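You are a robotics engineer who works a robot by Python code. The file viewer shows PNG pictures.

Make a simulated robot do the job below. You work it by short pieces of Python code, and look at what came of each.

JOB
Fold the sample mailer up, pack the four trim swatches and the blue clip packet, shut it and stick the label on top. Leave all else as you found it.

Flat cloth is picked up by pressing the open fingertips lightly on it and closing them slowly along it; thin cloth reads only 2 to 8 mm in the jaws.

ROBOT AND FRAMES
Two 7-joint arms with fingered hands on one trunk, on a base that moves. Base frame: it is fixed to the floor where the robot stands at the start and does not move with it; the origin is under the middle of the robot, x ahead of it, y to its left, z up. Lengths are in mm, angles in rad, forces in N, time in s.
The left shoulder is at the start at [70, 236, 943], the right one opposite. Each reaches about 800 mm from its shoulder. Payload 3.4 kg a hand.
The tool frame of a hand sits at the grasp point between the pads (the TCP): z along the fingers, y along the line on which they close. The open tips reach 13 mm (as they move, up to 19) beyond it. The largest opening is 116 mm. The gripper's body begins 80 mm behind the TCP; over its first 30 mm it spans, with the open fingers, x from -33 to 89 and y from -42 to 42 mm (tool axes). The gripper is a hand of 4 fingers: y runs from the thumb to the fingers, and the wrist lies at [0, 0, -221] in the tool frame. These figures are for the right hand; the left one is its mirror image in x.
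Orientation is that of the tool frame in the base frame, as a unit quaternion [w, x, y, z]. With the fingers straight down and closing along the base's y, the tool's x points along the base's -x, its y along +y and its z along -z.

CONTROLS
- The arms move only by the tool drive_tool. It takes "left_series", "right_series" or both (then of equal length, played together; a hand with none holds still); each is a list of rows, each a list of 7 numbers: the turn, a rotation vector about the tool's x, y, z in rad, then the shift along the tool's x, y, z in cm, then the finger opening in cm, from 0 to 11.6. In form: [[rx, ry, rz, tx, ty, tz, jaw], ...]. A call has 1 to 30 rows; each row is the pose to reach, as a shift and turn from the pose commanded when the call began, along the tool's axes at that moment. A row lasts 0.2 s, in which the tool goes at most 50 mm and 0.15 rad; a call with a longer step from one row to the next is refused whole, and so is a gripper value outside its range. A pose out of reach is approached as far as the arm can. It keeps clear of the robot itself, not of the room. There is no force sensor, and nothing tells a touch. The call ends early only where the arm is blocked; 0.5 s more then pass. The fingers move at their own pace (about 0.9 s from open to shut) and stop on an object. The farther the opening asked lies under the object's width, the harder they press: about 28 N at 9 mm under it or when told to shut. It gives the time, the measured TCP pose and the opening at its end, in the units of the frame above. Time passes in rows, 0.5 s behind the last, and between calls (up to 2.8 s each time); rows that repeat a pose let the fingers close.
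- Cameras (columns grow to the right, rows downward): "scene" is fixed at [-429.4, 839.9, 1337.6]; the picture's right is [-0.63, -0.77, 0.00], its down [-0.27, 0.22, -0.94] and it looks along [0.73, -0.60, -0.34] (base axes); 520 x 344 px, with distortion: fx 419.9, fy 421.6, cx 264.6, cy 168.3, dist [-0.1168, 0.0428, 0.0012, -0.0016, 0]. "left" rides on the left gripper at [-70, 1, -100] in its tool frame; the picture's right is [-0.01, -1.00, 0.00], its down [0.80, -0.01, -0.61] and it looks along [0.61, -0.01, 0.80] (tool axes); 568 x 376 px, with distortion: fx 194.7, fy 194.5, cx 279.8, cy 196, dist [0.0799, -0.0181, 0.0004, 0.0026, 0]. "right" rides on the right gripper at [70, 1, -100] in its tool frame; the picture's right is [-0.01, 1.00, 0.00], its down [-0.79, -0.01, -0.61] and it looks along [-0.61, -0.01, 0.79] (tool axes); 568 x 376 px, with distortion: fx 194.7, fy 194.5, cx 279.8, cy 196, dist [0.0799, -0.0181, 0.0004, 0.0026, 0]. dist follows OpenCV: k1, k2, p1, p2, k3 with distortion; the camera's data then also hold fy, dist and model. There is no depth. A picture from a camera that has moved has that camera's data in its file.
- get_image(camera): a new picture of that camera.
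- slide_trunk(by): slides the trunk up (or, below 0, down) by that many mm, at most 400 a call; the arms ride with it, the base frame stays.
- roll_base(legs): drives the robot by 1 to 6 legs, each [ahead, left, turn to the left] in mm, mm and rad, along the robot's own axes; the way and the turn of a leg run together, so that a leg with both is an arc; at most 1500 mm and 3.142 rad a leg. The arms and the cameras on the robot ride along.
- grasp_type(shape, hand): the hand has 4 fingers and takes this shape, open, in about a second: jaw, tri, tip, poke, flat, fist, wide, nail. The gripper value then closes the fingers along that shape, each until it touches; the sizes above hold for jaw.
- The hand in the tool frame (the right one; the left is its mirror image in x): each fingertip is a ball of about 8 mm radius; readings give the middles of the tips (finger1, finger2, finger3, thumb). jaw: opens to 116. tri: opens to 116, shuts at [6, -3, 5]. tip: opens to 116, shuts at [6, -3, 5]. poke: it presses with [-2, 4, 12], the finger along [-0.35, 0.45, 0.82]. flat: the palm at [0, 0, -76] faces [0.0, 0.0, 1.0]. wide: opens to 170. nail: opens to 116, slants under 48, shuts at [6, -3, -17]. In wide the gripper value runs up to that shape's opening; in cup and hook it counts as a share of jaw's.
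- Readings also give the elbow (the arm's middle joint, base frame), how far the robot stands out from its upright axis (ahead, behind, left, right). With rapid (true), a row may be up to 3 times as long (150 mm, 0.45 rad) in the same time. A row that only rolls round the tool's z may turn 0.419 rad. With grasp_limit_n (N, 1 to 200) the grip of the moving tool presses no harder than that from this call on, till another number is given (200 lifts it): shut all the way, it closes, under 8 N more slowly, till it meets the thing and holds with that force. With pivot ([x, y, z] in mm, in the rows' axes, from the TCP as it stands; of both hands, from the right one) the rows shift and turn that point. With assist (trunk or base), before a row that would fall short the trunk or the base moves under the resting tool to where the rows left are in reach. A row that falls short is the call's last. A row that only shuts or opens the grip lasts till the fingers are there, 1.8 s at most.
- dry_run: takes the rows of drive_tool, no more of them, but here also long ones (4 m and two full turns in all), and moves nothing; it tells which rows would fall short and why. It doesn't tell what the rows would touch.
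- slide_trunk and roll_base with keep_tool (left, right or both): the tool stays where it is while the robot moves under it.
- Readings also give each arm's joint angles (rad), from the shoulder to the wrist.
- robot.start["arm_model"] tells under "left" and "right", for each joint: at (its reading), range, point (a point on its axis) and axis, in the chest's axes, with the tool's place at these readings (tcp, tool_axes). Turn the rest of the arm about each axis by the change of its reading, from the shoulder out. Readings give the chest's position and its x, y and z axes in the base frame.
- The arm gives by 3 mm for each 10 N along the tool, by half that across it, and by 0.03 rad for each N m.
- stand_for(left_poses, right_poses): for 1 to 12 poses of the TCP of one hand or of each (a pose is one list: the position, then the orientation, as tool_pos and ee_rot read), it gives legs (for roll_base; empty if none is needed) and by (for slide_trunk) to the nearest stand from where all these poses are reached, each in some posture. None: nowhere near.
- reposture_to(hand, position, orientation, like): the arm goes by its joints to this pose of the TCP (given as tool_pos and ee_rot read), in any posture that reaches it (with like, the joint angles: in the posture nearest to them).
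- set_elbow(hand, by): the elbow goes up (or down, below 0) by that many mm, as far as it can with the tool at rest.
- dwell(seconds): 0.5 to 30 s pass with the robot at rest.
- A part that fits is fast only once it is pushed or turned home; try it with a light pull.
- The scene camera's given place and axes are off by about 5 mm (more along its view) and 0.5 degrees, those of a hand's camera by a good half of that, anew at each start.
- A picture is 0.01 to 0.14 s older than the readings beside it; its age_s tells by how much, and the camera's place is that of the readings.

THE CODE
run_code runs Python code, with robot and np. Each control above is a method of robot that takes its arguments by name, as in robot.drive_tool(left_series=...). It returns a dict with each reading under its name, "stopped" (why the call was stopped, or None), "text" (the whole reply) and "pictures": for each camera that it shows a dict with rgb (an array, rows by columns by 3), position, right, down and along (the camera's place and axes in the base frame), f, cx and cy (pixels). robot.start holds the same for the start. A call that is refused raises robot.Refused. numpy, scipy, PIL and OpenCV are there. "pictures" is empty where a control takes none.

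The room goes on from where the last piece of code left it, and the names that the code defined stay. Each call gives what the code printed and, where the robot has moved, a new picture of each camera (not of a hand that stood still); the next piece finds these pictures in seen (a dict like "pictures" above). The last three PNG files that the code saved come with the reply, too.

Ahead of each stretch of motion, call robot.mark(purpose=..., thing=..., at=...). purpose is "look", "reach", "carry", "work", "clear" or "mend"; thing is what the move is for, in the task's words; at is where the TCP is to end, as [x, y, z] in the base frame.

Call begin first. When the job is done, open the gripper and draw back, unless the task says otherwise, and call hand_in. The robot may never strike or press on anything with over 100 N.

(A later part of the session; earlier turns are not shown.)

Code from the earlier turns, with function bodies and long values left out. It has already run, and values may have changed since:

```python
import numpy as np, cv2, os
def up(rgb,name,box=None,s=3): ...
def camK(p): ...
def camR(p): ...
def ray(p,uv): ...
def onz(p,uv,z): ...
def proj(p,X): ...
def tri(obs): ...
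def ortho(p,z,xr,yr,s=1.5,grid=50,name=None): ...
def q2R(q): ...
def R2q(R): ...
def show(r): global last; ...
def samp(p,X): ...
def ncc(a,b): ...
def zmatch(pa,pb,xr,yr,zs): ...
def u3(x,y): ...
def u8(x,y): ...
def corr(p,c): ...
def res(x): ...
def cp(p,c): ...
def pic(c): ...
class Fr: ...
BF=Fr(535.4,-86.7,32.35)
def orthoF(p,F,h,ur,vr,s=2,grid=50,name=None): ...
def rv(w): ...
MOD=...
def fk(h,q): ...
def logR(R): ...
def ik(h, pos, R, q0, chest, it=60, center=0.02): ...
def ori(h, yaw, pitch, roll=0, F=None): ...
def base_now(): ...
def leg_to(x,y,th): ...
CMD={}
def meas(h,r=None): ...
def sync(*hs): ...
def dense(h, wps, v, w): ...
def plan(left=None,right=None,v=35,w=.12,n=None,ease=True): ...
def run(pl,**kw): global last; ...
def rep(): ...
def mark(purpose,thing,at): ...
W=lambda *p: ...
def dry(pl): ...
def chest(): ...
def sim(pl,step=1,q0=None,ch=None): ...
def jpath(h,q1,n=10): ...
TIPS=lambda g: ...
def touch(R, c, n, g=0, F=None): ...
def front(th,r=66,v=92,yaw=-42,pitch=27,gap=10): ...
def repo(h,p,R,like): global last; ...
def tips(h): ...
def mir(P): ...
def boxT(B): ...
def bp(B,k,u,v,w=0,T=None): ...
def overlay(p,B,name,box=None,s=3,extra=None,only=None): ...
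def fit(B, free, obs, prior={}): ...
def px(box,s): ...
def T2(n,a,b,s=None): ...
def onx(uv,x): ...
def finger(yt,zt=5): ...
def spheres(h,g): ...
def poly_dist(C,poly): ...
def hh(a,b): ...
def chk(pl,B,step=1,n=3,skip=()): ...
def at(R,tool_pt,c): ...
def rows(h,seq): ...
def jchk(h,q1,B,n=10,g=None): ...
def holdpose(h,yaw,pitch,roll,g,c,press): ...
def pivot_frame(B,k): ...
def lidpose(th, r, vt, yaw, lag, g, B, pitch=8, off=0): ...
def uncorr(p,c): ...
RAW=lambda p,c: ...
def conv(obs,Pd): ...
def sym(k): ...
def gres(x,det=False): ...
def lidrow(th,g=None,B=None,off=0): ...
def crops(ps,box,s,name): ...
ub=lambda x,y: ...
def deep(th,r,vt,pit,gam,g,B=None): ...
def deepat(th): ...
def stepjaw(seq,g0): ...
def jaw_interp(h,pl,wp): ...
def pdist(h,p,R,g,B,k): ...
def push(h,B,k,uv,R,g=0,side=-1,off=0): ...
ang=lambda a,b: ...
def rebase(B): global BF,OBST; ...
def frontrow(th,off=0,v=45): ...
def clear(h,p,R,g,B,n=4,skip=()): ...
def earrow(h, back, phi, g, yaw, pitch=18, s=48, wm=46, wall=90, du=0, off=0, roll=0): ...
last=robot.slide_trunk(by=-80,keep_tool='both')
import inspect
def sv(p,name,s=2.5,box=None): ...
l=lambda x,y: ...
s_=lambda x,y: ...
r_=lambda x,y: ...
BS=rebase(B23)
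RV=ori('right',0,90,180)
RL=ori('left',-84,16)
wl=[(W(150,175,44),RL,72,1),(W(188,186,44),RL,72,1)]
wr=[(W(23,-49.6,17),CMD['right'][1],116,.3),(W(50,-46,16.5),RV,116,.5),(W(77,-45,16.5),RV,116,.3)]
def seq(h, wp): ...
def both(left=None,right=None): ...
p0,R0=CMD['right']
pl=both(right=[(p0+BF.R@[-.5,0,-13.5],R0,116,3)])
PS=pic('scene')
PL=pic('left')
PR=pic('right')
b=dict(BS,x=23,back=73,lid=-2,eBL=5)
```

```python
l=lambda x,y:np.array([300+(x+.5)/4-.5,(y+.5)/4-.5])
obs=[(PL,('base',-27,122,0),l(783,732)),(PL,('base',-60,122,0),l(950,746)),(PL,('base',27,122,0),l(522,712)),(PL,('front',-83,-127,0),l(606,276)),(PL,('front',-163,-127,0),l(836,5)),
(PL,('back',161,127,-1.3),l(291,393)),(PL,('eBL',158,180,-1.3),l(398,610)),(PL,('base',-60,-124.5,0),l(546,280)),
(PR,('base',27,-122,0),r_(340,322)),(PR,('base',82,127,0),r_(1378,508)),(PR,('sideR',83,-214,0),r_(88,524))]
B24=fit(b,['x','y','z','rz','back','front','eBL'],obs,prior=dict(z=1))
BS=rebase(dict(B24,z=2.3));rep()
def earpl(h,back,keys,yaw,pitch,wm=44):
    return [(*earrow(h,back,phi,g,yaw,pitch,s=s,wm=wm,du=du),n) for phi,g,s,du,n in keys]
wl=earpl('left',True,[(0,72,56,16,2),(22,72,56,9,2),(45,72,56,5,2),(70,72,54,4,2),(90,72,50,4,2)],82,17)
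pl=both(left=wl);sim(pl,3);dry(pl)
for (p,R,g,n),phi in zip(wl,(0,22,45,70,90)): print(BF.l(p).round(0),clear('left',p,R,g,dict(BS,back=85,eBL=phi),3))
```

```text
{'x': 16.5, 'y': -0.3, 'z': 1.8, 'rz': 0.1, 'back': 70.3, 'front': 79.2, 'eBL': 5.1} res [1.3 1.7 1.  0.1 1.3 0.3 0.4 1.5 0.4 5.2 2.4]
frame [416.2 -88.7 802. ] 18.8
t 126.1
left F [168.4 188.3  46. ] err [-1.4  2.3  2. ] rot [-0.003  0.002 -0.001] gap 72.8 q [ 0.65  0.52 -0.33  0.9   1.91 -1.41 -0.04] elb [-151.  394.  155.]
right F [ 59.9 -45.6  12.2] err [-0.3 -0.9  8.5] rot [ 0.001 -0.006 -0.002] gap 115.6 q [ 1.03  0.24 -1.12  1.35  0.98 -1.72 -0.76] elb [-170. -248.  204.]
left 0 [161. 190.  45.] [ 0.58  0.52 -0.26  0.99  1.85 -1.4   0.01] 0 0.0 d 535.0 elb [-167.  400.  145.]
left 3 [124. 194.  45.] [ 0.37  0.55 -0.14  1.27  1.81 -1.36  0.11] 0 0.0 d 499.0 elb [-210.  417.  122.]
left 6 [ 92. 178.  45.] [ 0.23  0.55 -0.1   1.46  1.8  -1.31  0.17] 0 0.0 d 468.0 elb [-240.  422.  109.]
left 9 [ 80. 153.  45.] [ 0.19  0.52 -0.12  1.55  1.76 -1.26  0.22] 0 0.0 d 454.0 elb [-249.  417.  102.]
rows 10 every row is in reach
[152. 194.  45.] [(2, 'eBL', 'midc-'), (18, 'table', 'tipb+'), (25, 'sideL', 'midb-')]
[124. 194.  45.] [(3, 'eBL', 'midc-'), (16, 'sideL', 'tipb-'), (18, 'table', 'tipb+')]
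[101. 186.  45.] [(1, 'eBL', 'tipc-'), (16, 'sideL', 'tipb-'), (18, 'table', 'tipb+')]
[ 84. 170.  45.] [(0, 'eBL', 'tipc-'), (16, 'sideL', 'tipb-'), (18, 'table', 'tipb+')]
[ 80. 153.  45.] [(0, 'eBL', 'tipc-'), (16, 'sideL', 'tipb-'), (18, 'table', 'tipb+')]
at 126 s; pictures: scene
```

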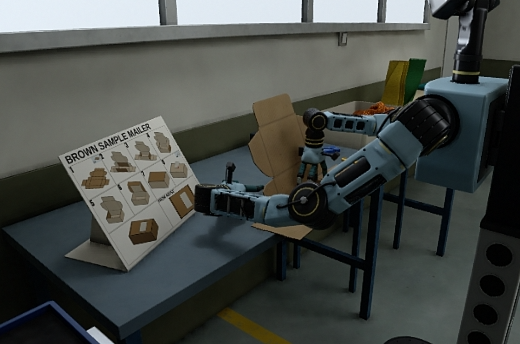

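```python
def lean(pose,back,al):
    p,R,g=pose;f=1 if back else -1;c=W(f*82,0,1);Q=rv(BF.R@np.array([0,1.,0])*np.radians(al)*f)
    return c+Q@(p-c),Q@R,g
def earpl(h,back,keys,yaw,pitch,wm=44):
    return [(*lean(earrow(h,back,phi,g,yaw,pitch,s=s,wm=wm,du=du),back,al),n) for phi,g,s,du,al,n in keys]
keys=[(0,72,56,16,0,1),(22,72,56,10,2,2),(45,72,56,4,5,2),(70,72,54,0,8,2),(90,72,50,0,10,2)]
wl=earpl('left',True,keys,82,17)
for (p,R,g,n),k in zip(wl,keys): print(BF.l(p).round(0),clear('left',p,R,g,dict(BS,back=80,eBL=k[0]),3))
pl=both(left=wl)
if dry(pl):
    mark('work','sample mailer',wl[-1][0]);run(pl)
    PL=pic('left');PR=pic('right');b=dict(BS,back=80,eBL=90)
    overlay(PL,b,'l.png',None,2.5);overlay(PR,b,'r.png',None,2.5)
```

```text
[152. 194.  45.] [(-2, 'eBL', 'midc-'), (18, 'table', 'tipb+'), (25, 'sideL', 'midb-')]
[127. 194.  44.] [(0, 'eBL', 'midc-'), (15, 'table', 'tipb+'), (16, 'sideL', 'tipb-')]
[103. 186.  44.] [(0, 'eBL', 'tipc-'), (13, 'table', 'tipb+'), (18, 'sideL', 'tipb-')]
[ 87. 170.  45.] [(0, 'eBL', 'tipc-'), (12, 'table', 'tipb+'), (22, 'sideL', 'tipb-')]
[ 84. 153.  46.] [(0, 'eBL', 'tipc-'), (11, 'table', 'tipb+'), (20, 'dustL', 'cam')]
rows 9 every row is in reach
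t 129.5
left F [ 82.9 153.3  46.7] err [-1.1  0.6  0.9] rot [-0.004 -0.002 -0.004] gap 72.9 q [ 0.3   0.67 -0.31  1.48  1.94 -1.2   0.34] elb [-224.  442.  130.]
right F [ 60.  -45.2  12.3] err [-0.2 -0.5  8.6] rot [-0.001 -0.004  0.   ] gap 116.0 q [ 1.04  0.23 -1.12  1.34  0.98 -1.72 -0.77] elb [-167. -246.  203.]
at 129 s; pictures: scene, left, l.png, r.png
```

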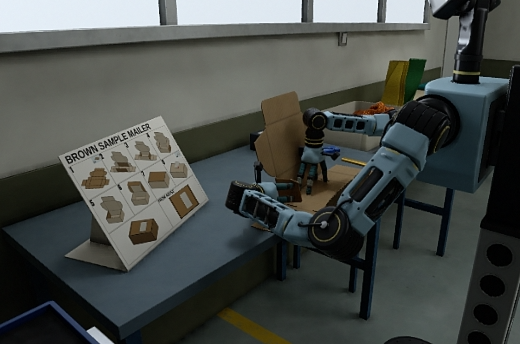

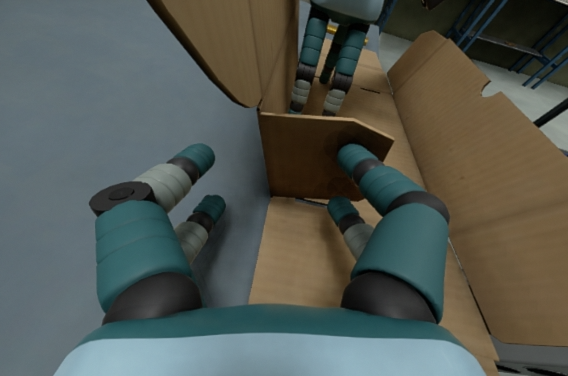

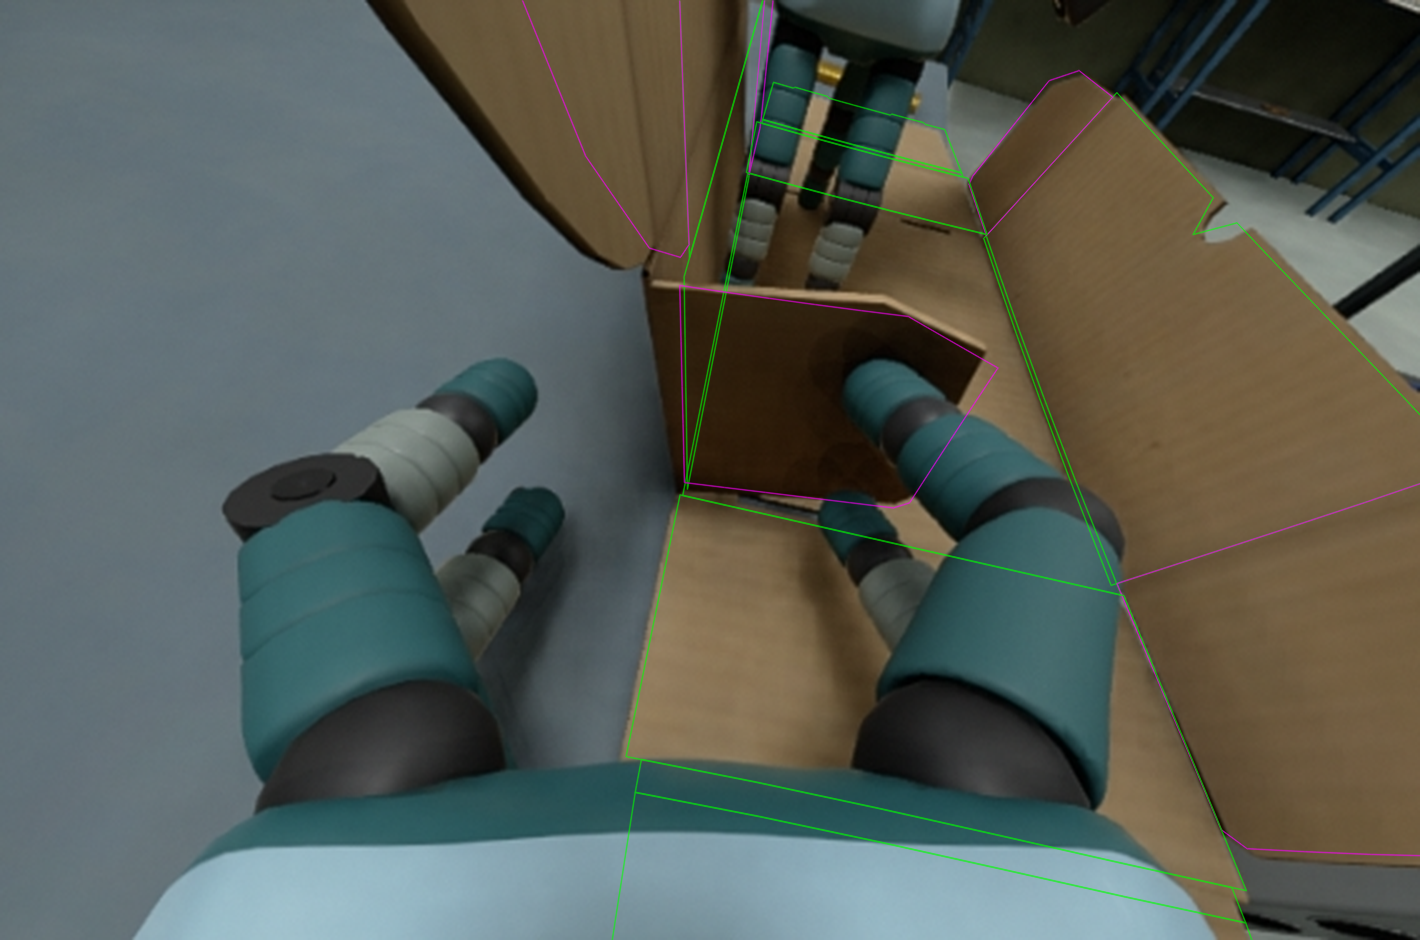

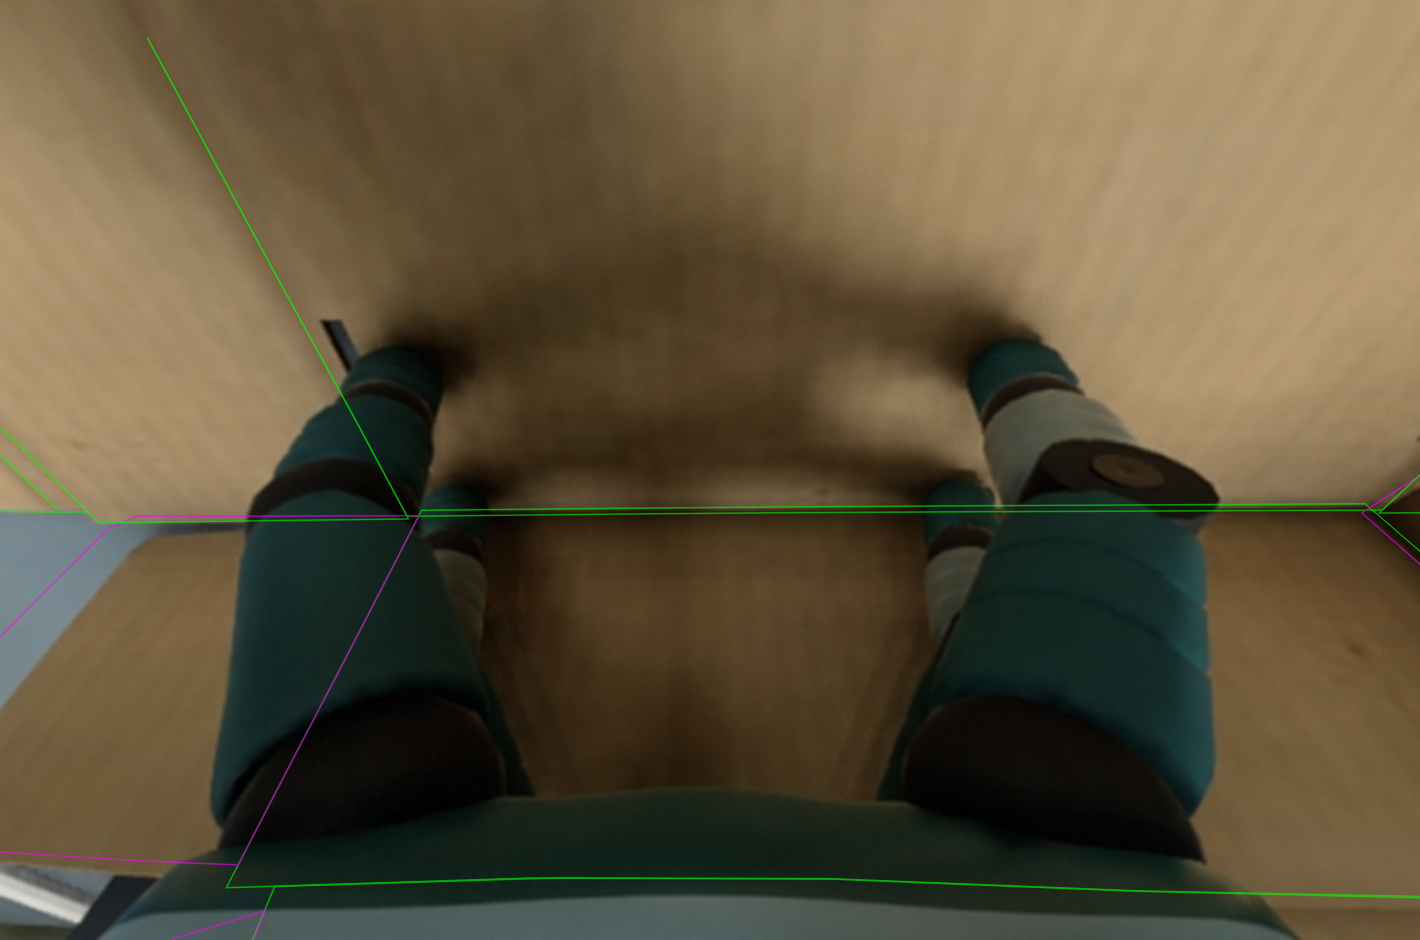

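```python
keys=[(110,64,49,0,13,2),(126,52,49,0,14,2),(140,38,50,0,14,2),(140,38,50,0,14,2)]
wl=earpl('left',True,keys,82,17)
for (p,R,g,n),k in zip(wl,keys): print(BF.l(p).round(0),clear('left',p,R,g,dict(BS,back=76,eBL=k[0]),4),clear('left',p,R,g,dict(BS,back=70,eBL=k[0]),2))
pl=both(left=wl)
if dry(pl):
    mark('work','sample mailer',wl[-1][0]);run(pl)
    PL=pic('left');PR=pic('right');b=dict(BS,back=76,eBL=140)
    overlay(PL,b,'l.png',None,2.5);print(tips('left'))
```

```text
[ 81. 134.  47.] [(0, 'eBL', 'tipc-'), (11, 'table', 'tipb+'), (12, 'dustL', 'cam'), (20, 'back', 'tipc+')] [(2, 'eBL', 'tipc-'), (11, 'table', 'tipb+')]
[ 79. 119.  47.] [(-1, 'eBL', 'tipc-'), (6, 'dustL', 'cam'), (11, 'back', 'tipb+'), (13, 'table', 'tipb+')] [(3, 'eBL', 'tipc-'), (6, 'back', 'tipc+')]
[ 78. 106.  48.] [(-1, 'eBL', 'tipc-'), (2, 'back', 'tipb+'), (6, 'dustL', 'cam'), (15, 'lid', 'disc+')] [(-3, 'back', 'tipc+'), (4, 'eBL', 'tipc-')]
[ 78. 106.  48.] [(-1, 'eBL', 'tipc-'), (2, 'back', 'tipb+'), (6, 'dustL', 'cam'), (15, 'lid', 'disc+')] [(-3, 'back', 'tipc+'), (4, 'eBL', 'tipc-')]
rows 8 every row is in reach
t 131.7
left F [ 79.2 114.5  49.1] err [1.1 8.7 1.3] rot [ 0.013 -0.003  0.013] gap 40.7 q [ 0.32  0.63 -0.38  1.54  1.86 -1.12  0.5 ] elb [-223.  429.  123.]
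right F [ 60.6 -47.5  11.8] err [ 0.4 -2.7  8.1] rot [ 0.011 -0.006 -0.008] gap 115.9 q [ 1.03  0.25 -1.11  1.34  0.99 -1.71 -0.78] elb [-171. -252.  201.]
[[115.4 108.8  57.2]
 [107.3 119.7  22.1]
 [ 49.4 111.3  36.3]
 [ 59.3 100.   71.2]]
at 132 s; pictures: scene, left, l.png
```

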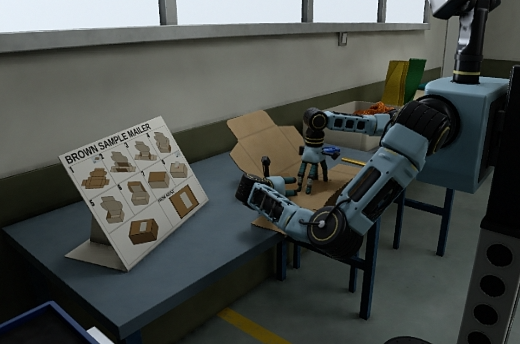

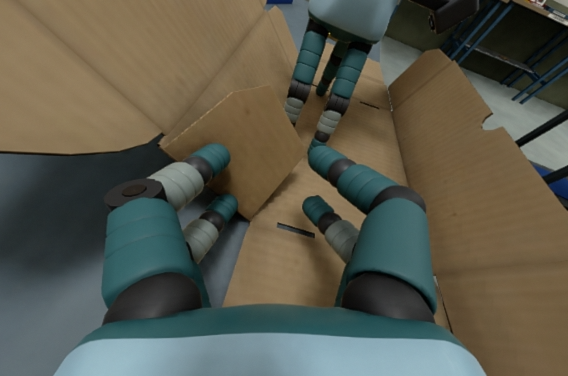

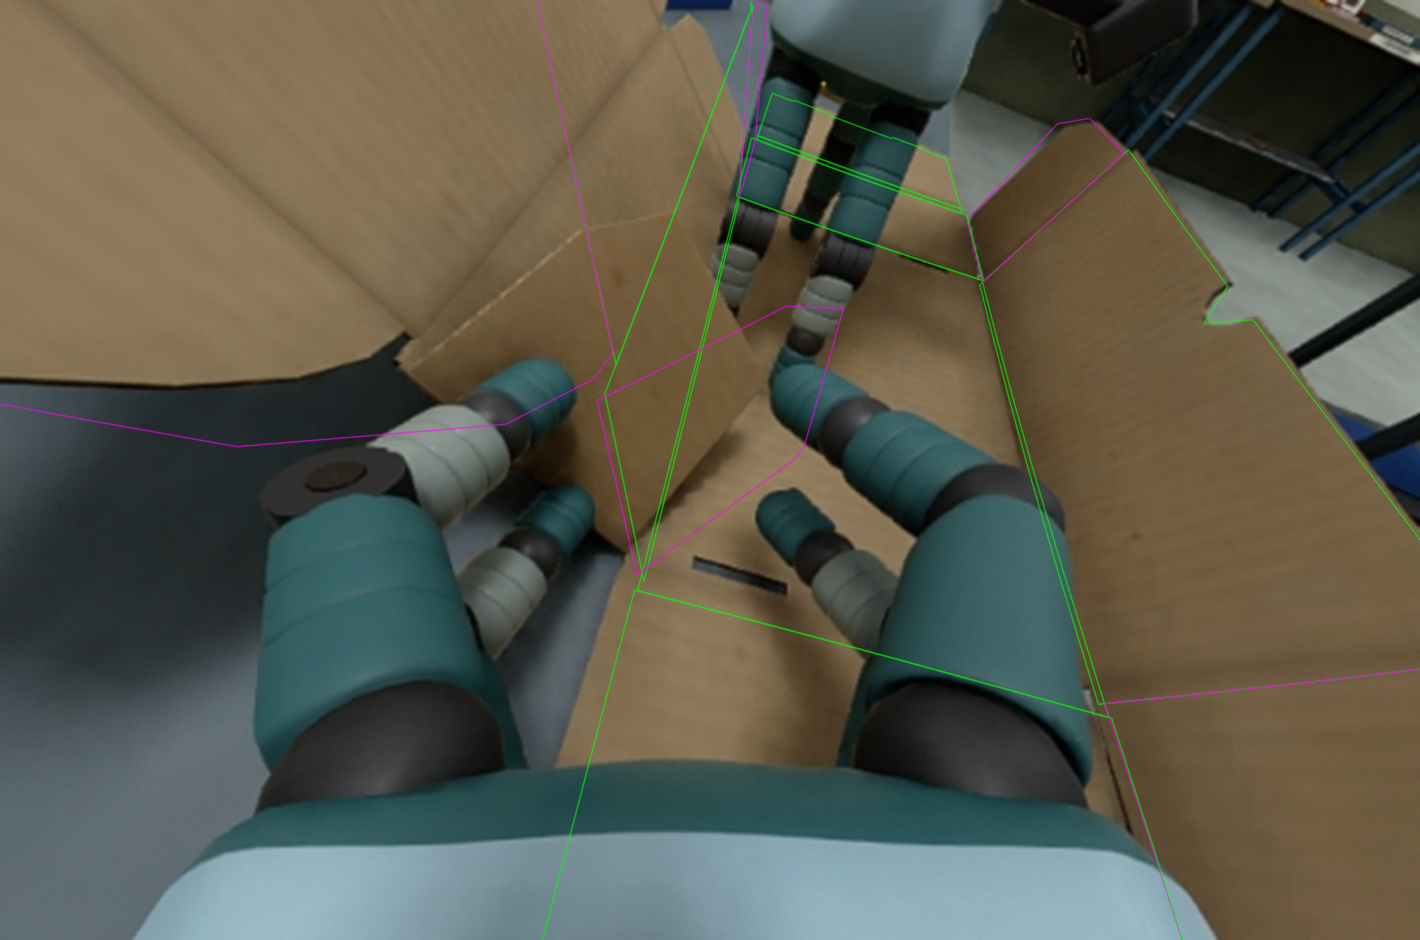

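```python
PS=pic('scene')
obs=[(PL,('base',27,124.5,0),r_(786,589)),(PL,('base',60,124.5,0),r_(694,563)),(PL,('front',-83,-127,0),r_(981,281)),(PL,('front',-163,-127,0),r_(1128,152)),(PL,('front',-153,0,0),r_(1205,322)),(PL,('front',-83,127,0),r_(1088,690)),
(PL,('eBL',161,127,-2.6),r_(398,366)),(PL,('eBL',158,180,-2.6),r_(585,231)),(PL,('eBL',146,205,-2.6),r_(670,214)),(PL,('eBL',84,127,-2.6),r_(628,551)),(PL,('eBL',86,203,-2.6),r_(763,380)),(PL,('back',164,-127,0),r_(672,30))]
B25=fit(dict(BS,back=40,eBL=135),['x','y','z','rz','back','front','eBL'],obs,prior=dict(z=1))
overlay(PL,B25,'l.png',None,2.5);overlay(PS,B25,'s.png',(200,70,400,250),5)
p,R=meas('left');print(clear('left',p,R,40.7,B25,6))
```

```text
{'x': 1.8, 'y': -5.4, 'z': 3.0, 'rz': -2.0, 'back': 44.2, 'front': 76.7, 'eBL': 147.1} res [0.6 0.2 1.5 4.  0.6 1.7 6.4 1.  1.1 0.8 0.5 0.5]
[(-3, 'back', 'tipb+'), (-3, 'eBL', 'tipb+'), (16, 'base', 'tipb+'), (16, 'sideL', 'tipb+'), (16, 'table', 'tipb+'), (23, 'dustL', 'knuc+')]
at 132 s; pictures: l.png, s.png
```

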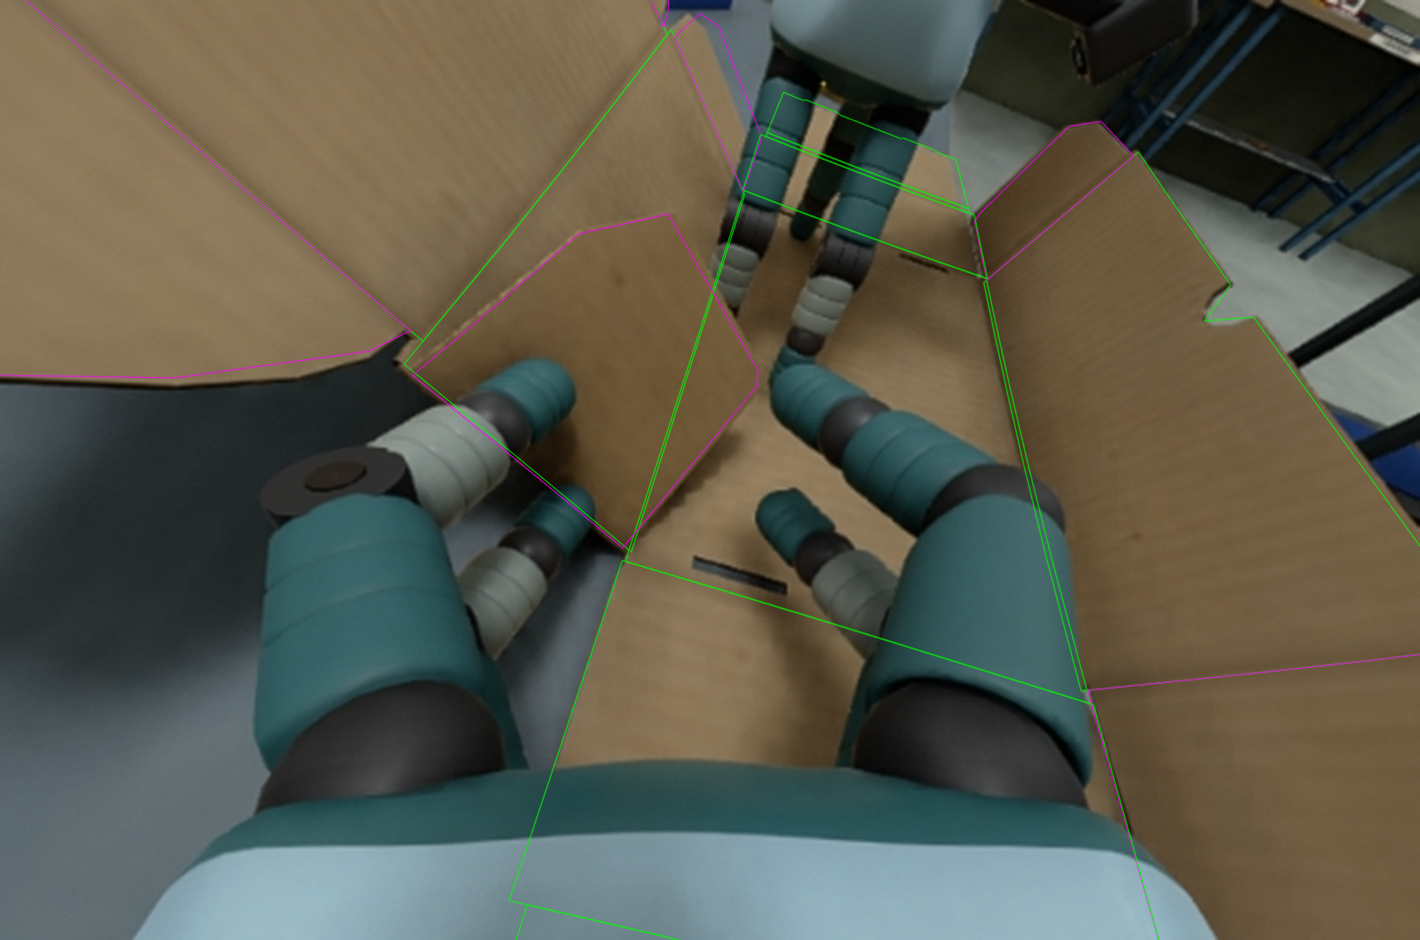

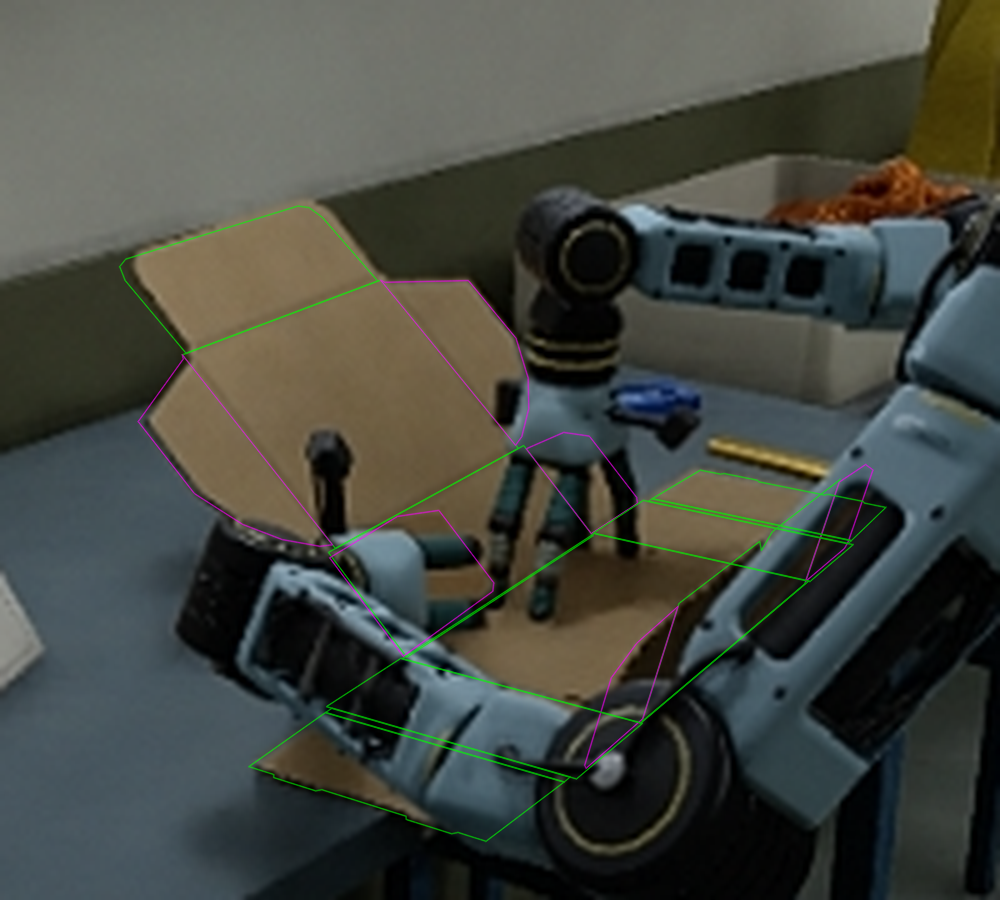

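```python
BS=rebase(dict(B25,z=2.3,y=-4.5,rz=-1.7,x=1.5))
def earrow2(h,back,phi,g,yaw,pitch,s,wm,al,off=0):
    return lean(earrow(h,back,phi,g,yaw,pitch,s=s,wm=wm,off=off),back,al)
for yaw in(70,62):
  print('yaw',yaw)
  for phi,g,s,wm,al,off in((0,80,62,38,12,12),(0,80,62,38,12,0),(25,80,62,38,12,0),(50,80,60,38,12,0),(75,80,56,38,12,0),(92,72,52,38,12,0),(110,60,50,38,12,0),(126,48,50,38,12,0),(140,38,50,38,12,0)):
    p,R,g=earrow2('left',False,phi,g,yaw,17,s,wm,al,off);T=BF.l(TIPS(g)@R.T+p)
    q,e,a,Pj=ik('left',p,R,last['left_joint angles'],chest())
    print(phi,BF.l(p).round(0),T[T[:,0].argsort()].round(0).astype(int).tolist(),clear('left',p,R,g,dict(BS,back=60,eBL=83,front=78,eFL=phi),3),q.round(2),round(e),np.linalg.norm(Pj[5]-Pj[1]).round())
print(MOD['left']['rng'],BF.l(chest()[:3]))
```

```text
frame [419.1 -92.5 802. ] 17.1
yaw 70
0 [-160.  177.   24.] [[-204, 151, 32], [-200, 161, -5], [-116, 184, 50], [-112, 194, 14]] [(13, 'eFL', 'tipc+'), (23, 'sideL', 'tipb+'), (31, 'topL', 'disb+')] [-0.89  0.11  0.32  2.29  1.7  -1.21 -0.26] 0 293.0
0 [-148.  177.   26.] [[-192, 151, 34], [-188, 161, -2], [-104, 184, 53], [-100, 194, 16]] [(1, 'eFL', 'tipc+'), (14, 'sideL', 'tipb+'), (22, 'topL', 'disb+')] [-0.85  0.14  0.31  2.28  1.7  -1.2  -0.22] 0 295.0
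25 [-123.  177.   32.] [[-167, 151, 39], [-163, 161, 3], [-79, 184, 58], [-75, 194, 22]] [(1, 'eFL', 'tipc+'), (11, 'sideL', 'tipb+'), (15, 'topL', 'disb+')] [-0.77  0.21  0.29  2.25  1.7  -1.15 -0.15] 0 301.0
50 [-101.  165.   36.] [[-145, 139, 44], [-141, 149, 8], [-57, 171, 63], [-53, 182, 26]] [(1, 'eFL', 'tipc+'), (16, 'sideL', 'tipb+'), (22, 'topL', 'midb+')] [-0.7   0.3   0.22  2.23  1.69 -1.05 -0.08] 0 306.0
75 [-88. 144.  39.] [[-132, 118, 47], [-128, 128, 10], [-44, 151, 66], [-40, 161, 29]] [(0, 'eFL', 'tipc+'), (19, 'sideL', 'tipb+'), (23, 'table', 'tipb+')] [-0.65  0.42  0.1   2.23  1.69 -0.91 -0.03] 0 307.0
92 [-82. 129.  40.] [[-122, 104, 49], [-119, 115, 12], [-42, 134, 66], [-38, 145, 30]] [(0, 'eFL', 'tipc+'), (19, 'sideL', 'tipb+'), (20, 'front', 'tipc-')] [-0.61  0.5   0.02  2.23  1.69 -0.8   0.01] 0 307.0
110 [-77. 114.  41.] [[-112, 91, 51], [-108, 102, 15], [-42, 117, 66], [-39, 128, 29]] [(0, 'eFL', 'tipc+'), (10, 'front', 'tipc-'), (19, 'base', 'tipb+')] [-0.56  0.58 -0.07  2.23  1.68 -0.69  0.05] 0 308.0
126 [-76. 101.  42.] [[-105, 81, 53], [-101, 91, 16], [-46, 102, 65], [-42, 113, 29]] [(-1, 'eFL', 'tipc+'), (2, 'front', 'tipc-'), (16, 'base', 'tipb-')] [-0.52  0.64 -0.16  2.23  1.67 -0.61  0.08] 0 308.0
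140 [-78.  91.  41.] [[-103, 72, 53], [-99, 83, 17], [-53, 91, 64], [-49, 101, 27]] [(-1, 'eFL', 'tipc+'), (0, 'front', 'tipc-'), (14, 'base', 'tipb-')] [-0.49  0.69 -0.22  2.23  1.66 -0.54  0.11] 0 306.0
yaw 62
0 [-158.  171.   24.] [[-198, 139, 33], [-196, 149, -4], [-116, 184, 50], [-113, 194, 14]] [(13, 'eFL', 'tipc+'), (24, 'sideL', 'tipb+'), (33, 'topL', 'tipb+')] [-0.98  0.04  0.27  2.32  1.71 -1.08 -0.31] 0 284.0
0 [-147.  171.   27.] [[-187, 139, 35], [-184, 149, -1], [-104, 184, 53], [-101, 194, 16]] [(1, 'eFL', 'tipc+'), (15, 'sideL', 'tipb+'), (24, 'topL', 'disb+')] [-0.94  0.07  0.27  2.32  1.7  -1.06 -0.27] 0 286.0
25 [-121.  171.   32.] [[-162, 139, 40], [-159, 149, 4], [-79, 184, 58], [-76, 194, 21]] [(1, 'eFL', 'tipc+'), (11, 'sideL', 'tipb+'), (15, 'topL', 'disb+')] [-0.86  0.13  0.25  2.3   1.68 -1.02 -0.18] 0 290.0
50 [-99. 159.  37.] [[-139, 127, 45], [-137, 137, 9], [-56, 172, 63], [-54, 182, 26]] [(1, 'eFL', 'tipc+'), (16, 'sideL', 'tipb+'), (21, 'topL', 'midb+')] [-0.79  0.25  0.18  2.28  1.66 -0.9  -0.1 ] 0 293.0
75 [-86. 137.  40.] [[-126, 106, 48], [-123, 116, 11], [-43, 151, 66], [-41, 161, 29]] [(0, 'eFL', 'tipc+'), (19, 'sideL', 'tipb+'), (23, 'table', 'tipb+')] [-0.73  0.41  0.05  2.28  1.67 -0.7  -0.04] 0 295.0
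92 [-80. 123.  41.] [[-117, 93, 50], [-114, 103, 13], [-41, 134, 66], [-38, 144, 30]] [(0, 'eFL', 'tipc+'), (15, 'front', 'tipc-'), (19, 'sideL', 'tipb+')] [-0.68  0.54 -0.06  2.28  1.67 -0.56  0.01] 0 295.0
110 [-76. 109.  42.] [[-108, 82, 52], [-105, 91, 15], [-42, 117, 66], [-39, 127, 29]] [(0, 'eFL', 'tipc+'), (5, 'front', 'tipc-'), (18, 'base', 'tipb-')] [-0.61  0.66 -0.17  2.27  1.67 -0.42  0.06] 0 296.0
126 [-75.  96.  42.] [[-101, 72, 53], [-99, 82, 17], [-46, 102, 65], [-43, 112, 28]] [(-1, 'eFL', 'tipc+'), (-1, 'front', 'tipc-'), (14, 'base', 'tipb-')] [-0.54  0.75 -0.28  2.27  1.65 -0.3   0.12] 0 297.0
140 [-78.  87.  41.] [[-100, 65, 54], [-97, 75, 17], [-53, 91, 64], [-50, 100, 27]] [(-3, 'front', 'tipc-'), (-1, 'eFL', 'tipc+'), (13, 'base', 'tipb-')] [-0.48  0.82 -0.38  2.27  1.62 -0.21  0.18] 0 296.0
[[-1.15192  2.96706]
 [-0.40143  2.56563]
 [-2.56563  2.56563]
 [ 0.03491  2.51327]
 [-2.86234  2.86234]
 [-2.00713  2.00713]
 [-3.00197  3.00197]] [-444.67746033   61.46982472  330.3       ]
at 132 s; pictures: none, as the robot has not moved
```

```python
sync('left')
E0=earrow2('left',False,0,80,70,17,62,38,12,12)
R0=CMD['left'][1]
wl=[(W(76,160,50),R0,44,25),(W(55,225,54),ori('left',-80,17),60,40),(W(-40,254,54),ori('left',-74,17),80,40),(W(-135,240,42),E0[1],80,35),(W(-160,205,28),E0[1],80,25),(E0[0],E0[1],80,18)]
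pl=plan(left=wl);b=dict(BS,back=60,eBL=85,front=77)
chk(pl,b,1,2)
if dry(pl):
    mark('reach','sample mailer',E0[0]);run(pl)
    PL=pic('left');PS=pic('scene');overlay(PL,b,'l.png',None,2.5);overlay(PS,b,'s.png',(200,70,400,250),5)
```

```text
l 0 [ 76. 132.  49.] [(-9, 'eBL', 'disc-'), (-6, 'back', 'tipc+')] hands 81
l 1 [ 76. 156.  50.] [(-1, 'eBL', 'tipc-'), (16, 'back', 'tipc+')] hands 105
l 2 [ 73. 189.  52.] [(19, 'table', 'tipb+'), (26, 'sideL', 'tipb+')] hands 135
l 3 [ 61. 221.  54.] [(25, 'sideL', 'tipb-'), (25, 'table', 'tipb+')] hands 167
l 4 [ 34. 231.  54.] [(24, 'inL', 'tipb-'), (24, 'topL', 'tipb-')] hands 180
l 5 [ -5. 243.  54.] [(24, 'inL', 'tipb+'), (26, 'topL', 'tipb-')] hands 202
l 6 [-42. 254.  54.] [(21, 'eFL', 'tipc-'), (24, 'inL', 'tipb+')] hands 222
l 7 [-78. 257.  52.] [(25, 'inL', 'tipb+'), (28, 'eFL', 'tipc-')] hands 234
l 8 [-113.  251.   47.] [(24, 'inL', 'tipb+'), (48, 'table', 'tipb+')] hands 241
l 9 [-137.  239.   41.] [(23, 'inL', 'tipb+'), (33, 'eFL', 'tipc+')] hands 243
l 10 [-152.  221.   33.] [(16, 'eFL', 'tipc+'), (25, 'inL', 'tipb+')] hands 235
l 11 [-161.  202.   27.] [(12, 'eFL', 'tipc+'), (26, 'sideL', 'tipb+')] hands 226
l 12 [-162.  185.   24.] [(13, 'eFL', 'tipc+'), (25, 'sideL', 'tipb+')] hands 214
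l 13 [-160.  177.   24.] [(12, 'eFL', 'tipc+'), (23, 'sideL', 'tipb+')] hands 206
rows 14 every row is in reach
t 135.3
left F [-160.2  172.1   24. ] err [-0.6 -5.   0.2] rot [-0.017 -0.001 -0.018] gap 78.9 q [-0.97  0.4   0.23  2.27  1.91 -0.96 -0.35] elb [-526.  421.  167.]
right F [ 59.8 -38.6  11.1] err [-0.1 -0.1  7.4] rot [ 0.003 -0.005 -0.002] gap 114.6 q [ 1.04  0.23 -1.12  1.33  0.98 -1.72 -0.77] elb [-166. -244.  202.]
at 135 s; pictures: scene, left, l.png, s.png
```

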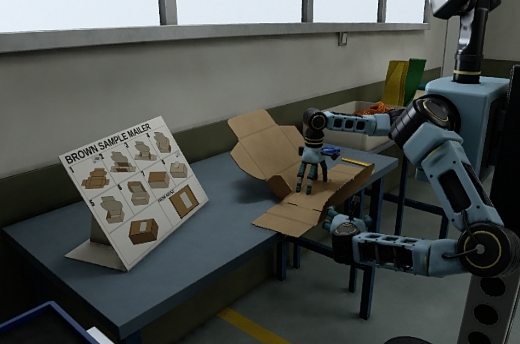

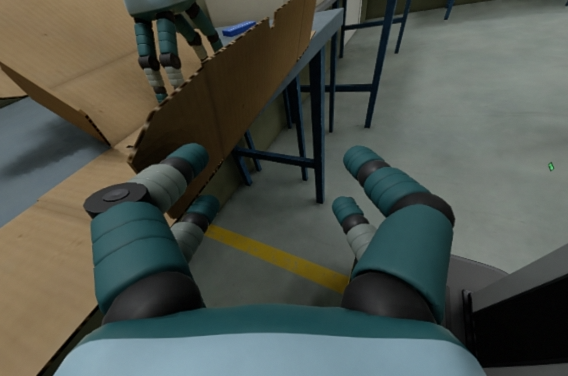

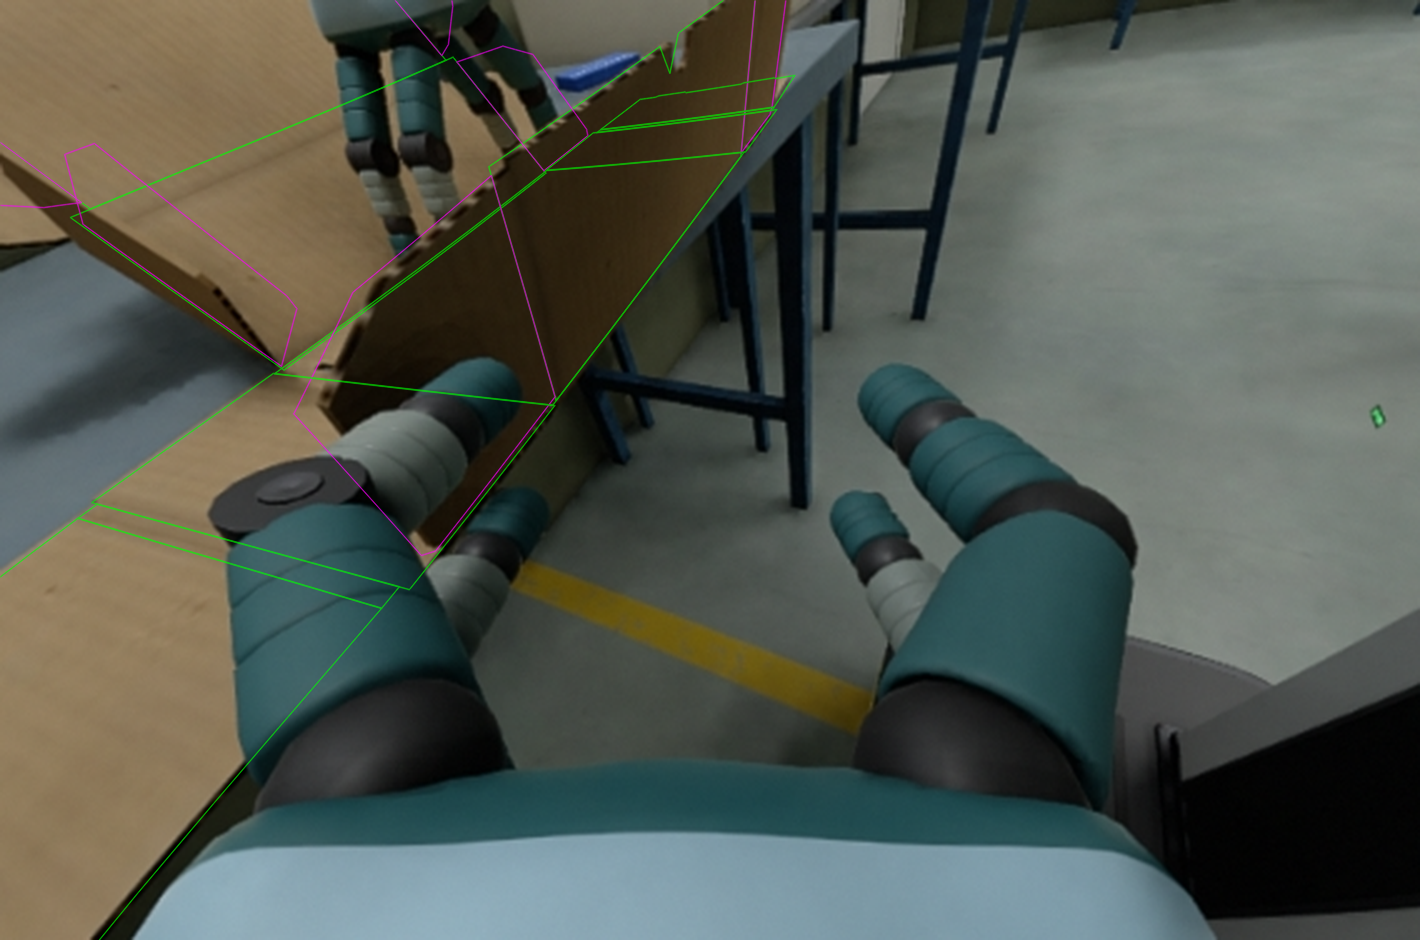

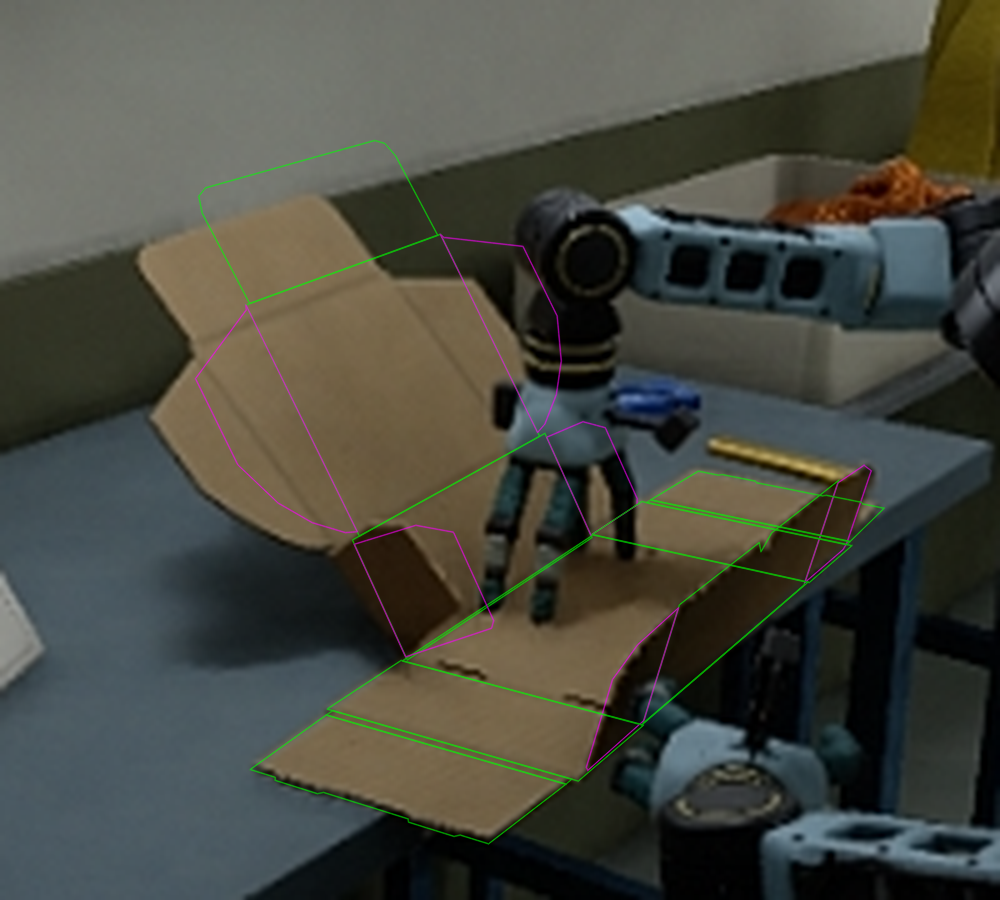

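```python
s5=lambda x,y:np.array([200+(x+.5)/5-.5,70+(y+.5)/5-.5])
obs=[(PS,('eBL',158,180,-1.3),s5(357,527)),(PS,('eBL',146,205,-1.3),s5(402,527)),(PS,('eBL',86,203,-1.3),s5(460,606)),(PS,('eBL',161,127,-1.3),s5(337,552)),(PS,('tuck',400,108,0),s5(140,252)),(PS,('tuck',400,-108,0),s5(324,196)),
(PS,('inL',76,302,0),s5(256,768)),(PS,('inL',-76,302,0),s5(491,838)),
(PL,('eBL',86,203,-1.3),r_(205,278)),(PL,('sideL',83,131,0),r_(277,366)),(PL,('eFL',-146,205,-1.3),r_(322,408)),(PL,('eFL',-158,180,-1.3),r_(376,284)),(PL,('front',-163,127,-1.3),r_(508,160)),(PL,('front',-153,0,-1.3),r_(676,72)),(PL,('eFL',-86,203,-1.3),r_(436,543))]
B26=fit(dict(BS,back=46,eBL=65,front=77),['x','y','rz','back','lid','front','eBL','eFL'],obs,prior=dict(lid=3,eFL=3))
overlay(PL,B26,'l.png',None,2.5);overlay(PS,B26,'s.png',(200,70,400,250),5)
print(onz(PL,r_(1378,415),0))
sv(PL,'g.png',12,(530,145,568,190))
```

```text
{'x': 0.9, 'y': -4.2, 'rz': -0.1, 'back': 44.5, 'lid': 1.6, 'front': 75.3, 'eBL': 74.6, 'eFL': -0.9} res [2.9 1.2 0.7 0.9 1.  0.9 0.7 0.3 0.7 0.6 1.5 0.9 1.4 1.  1. ]
[ -319.3818732  -1259.89985536    -0.        ]
at 135 s; pictures: l.png, s.png, g.png
```

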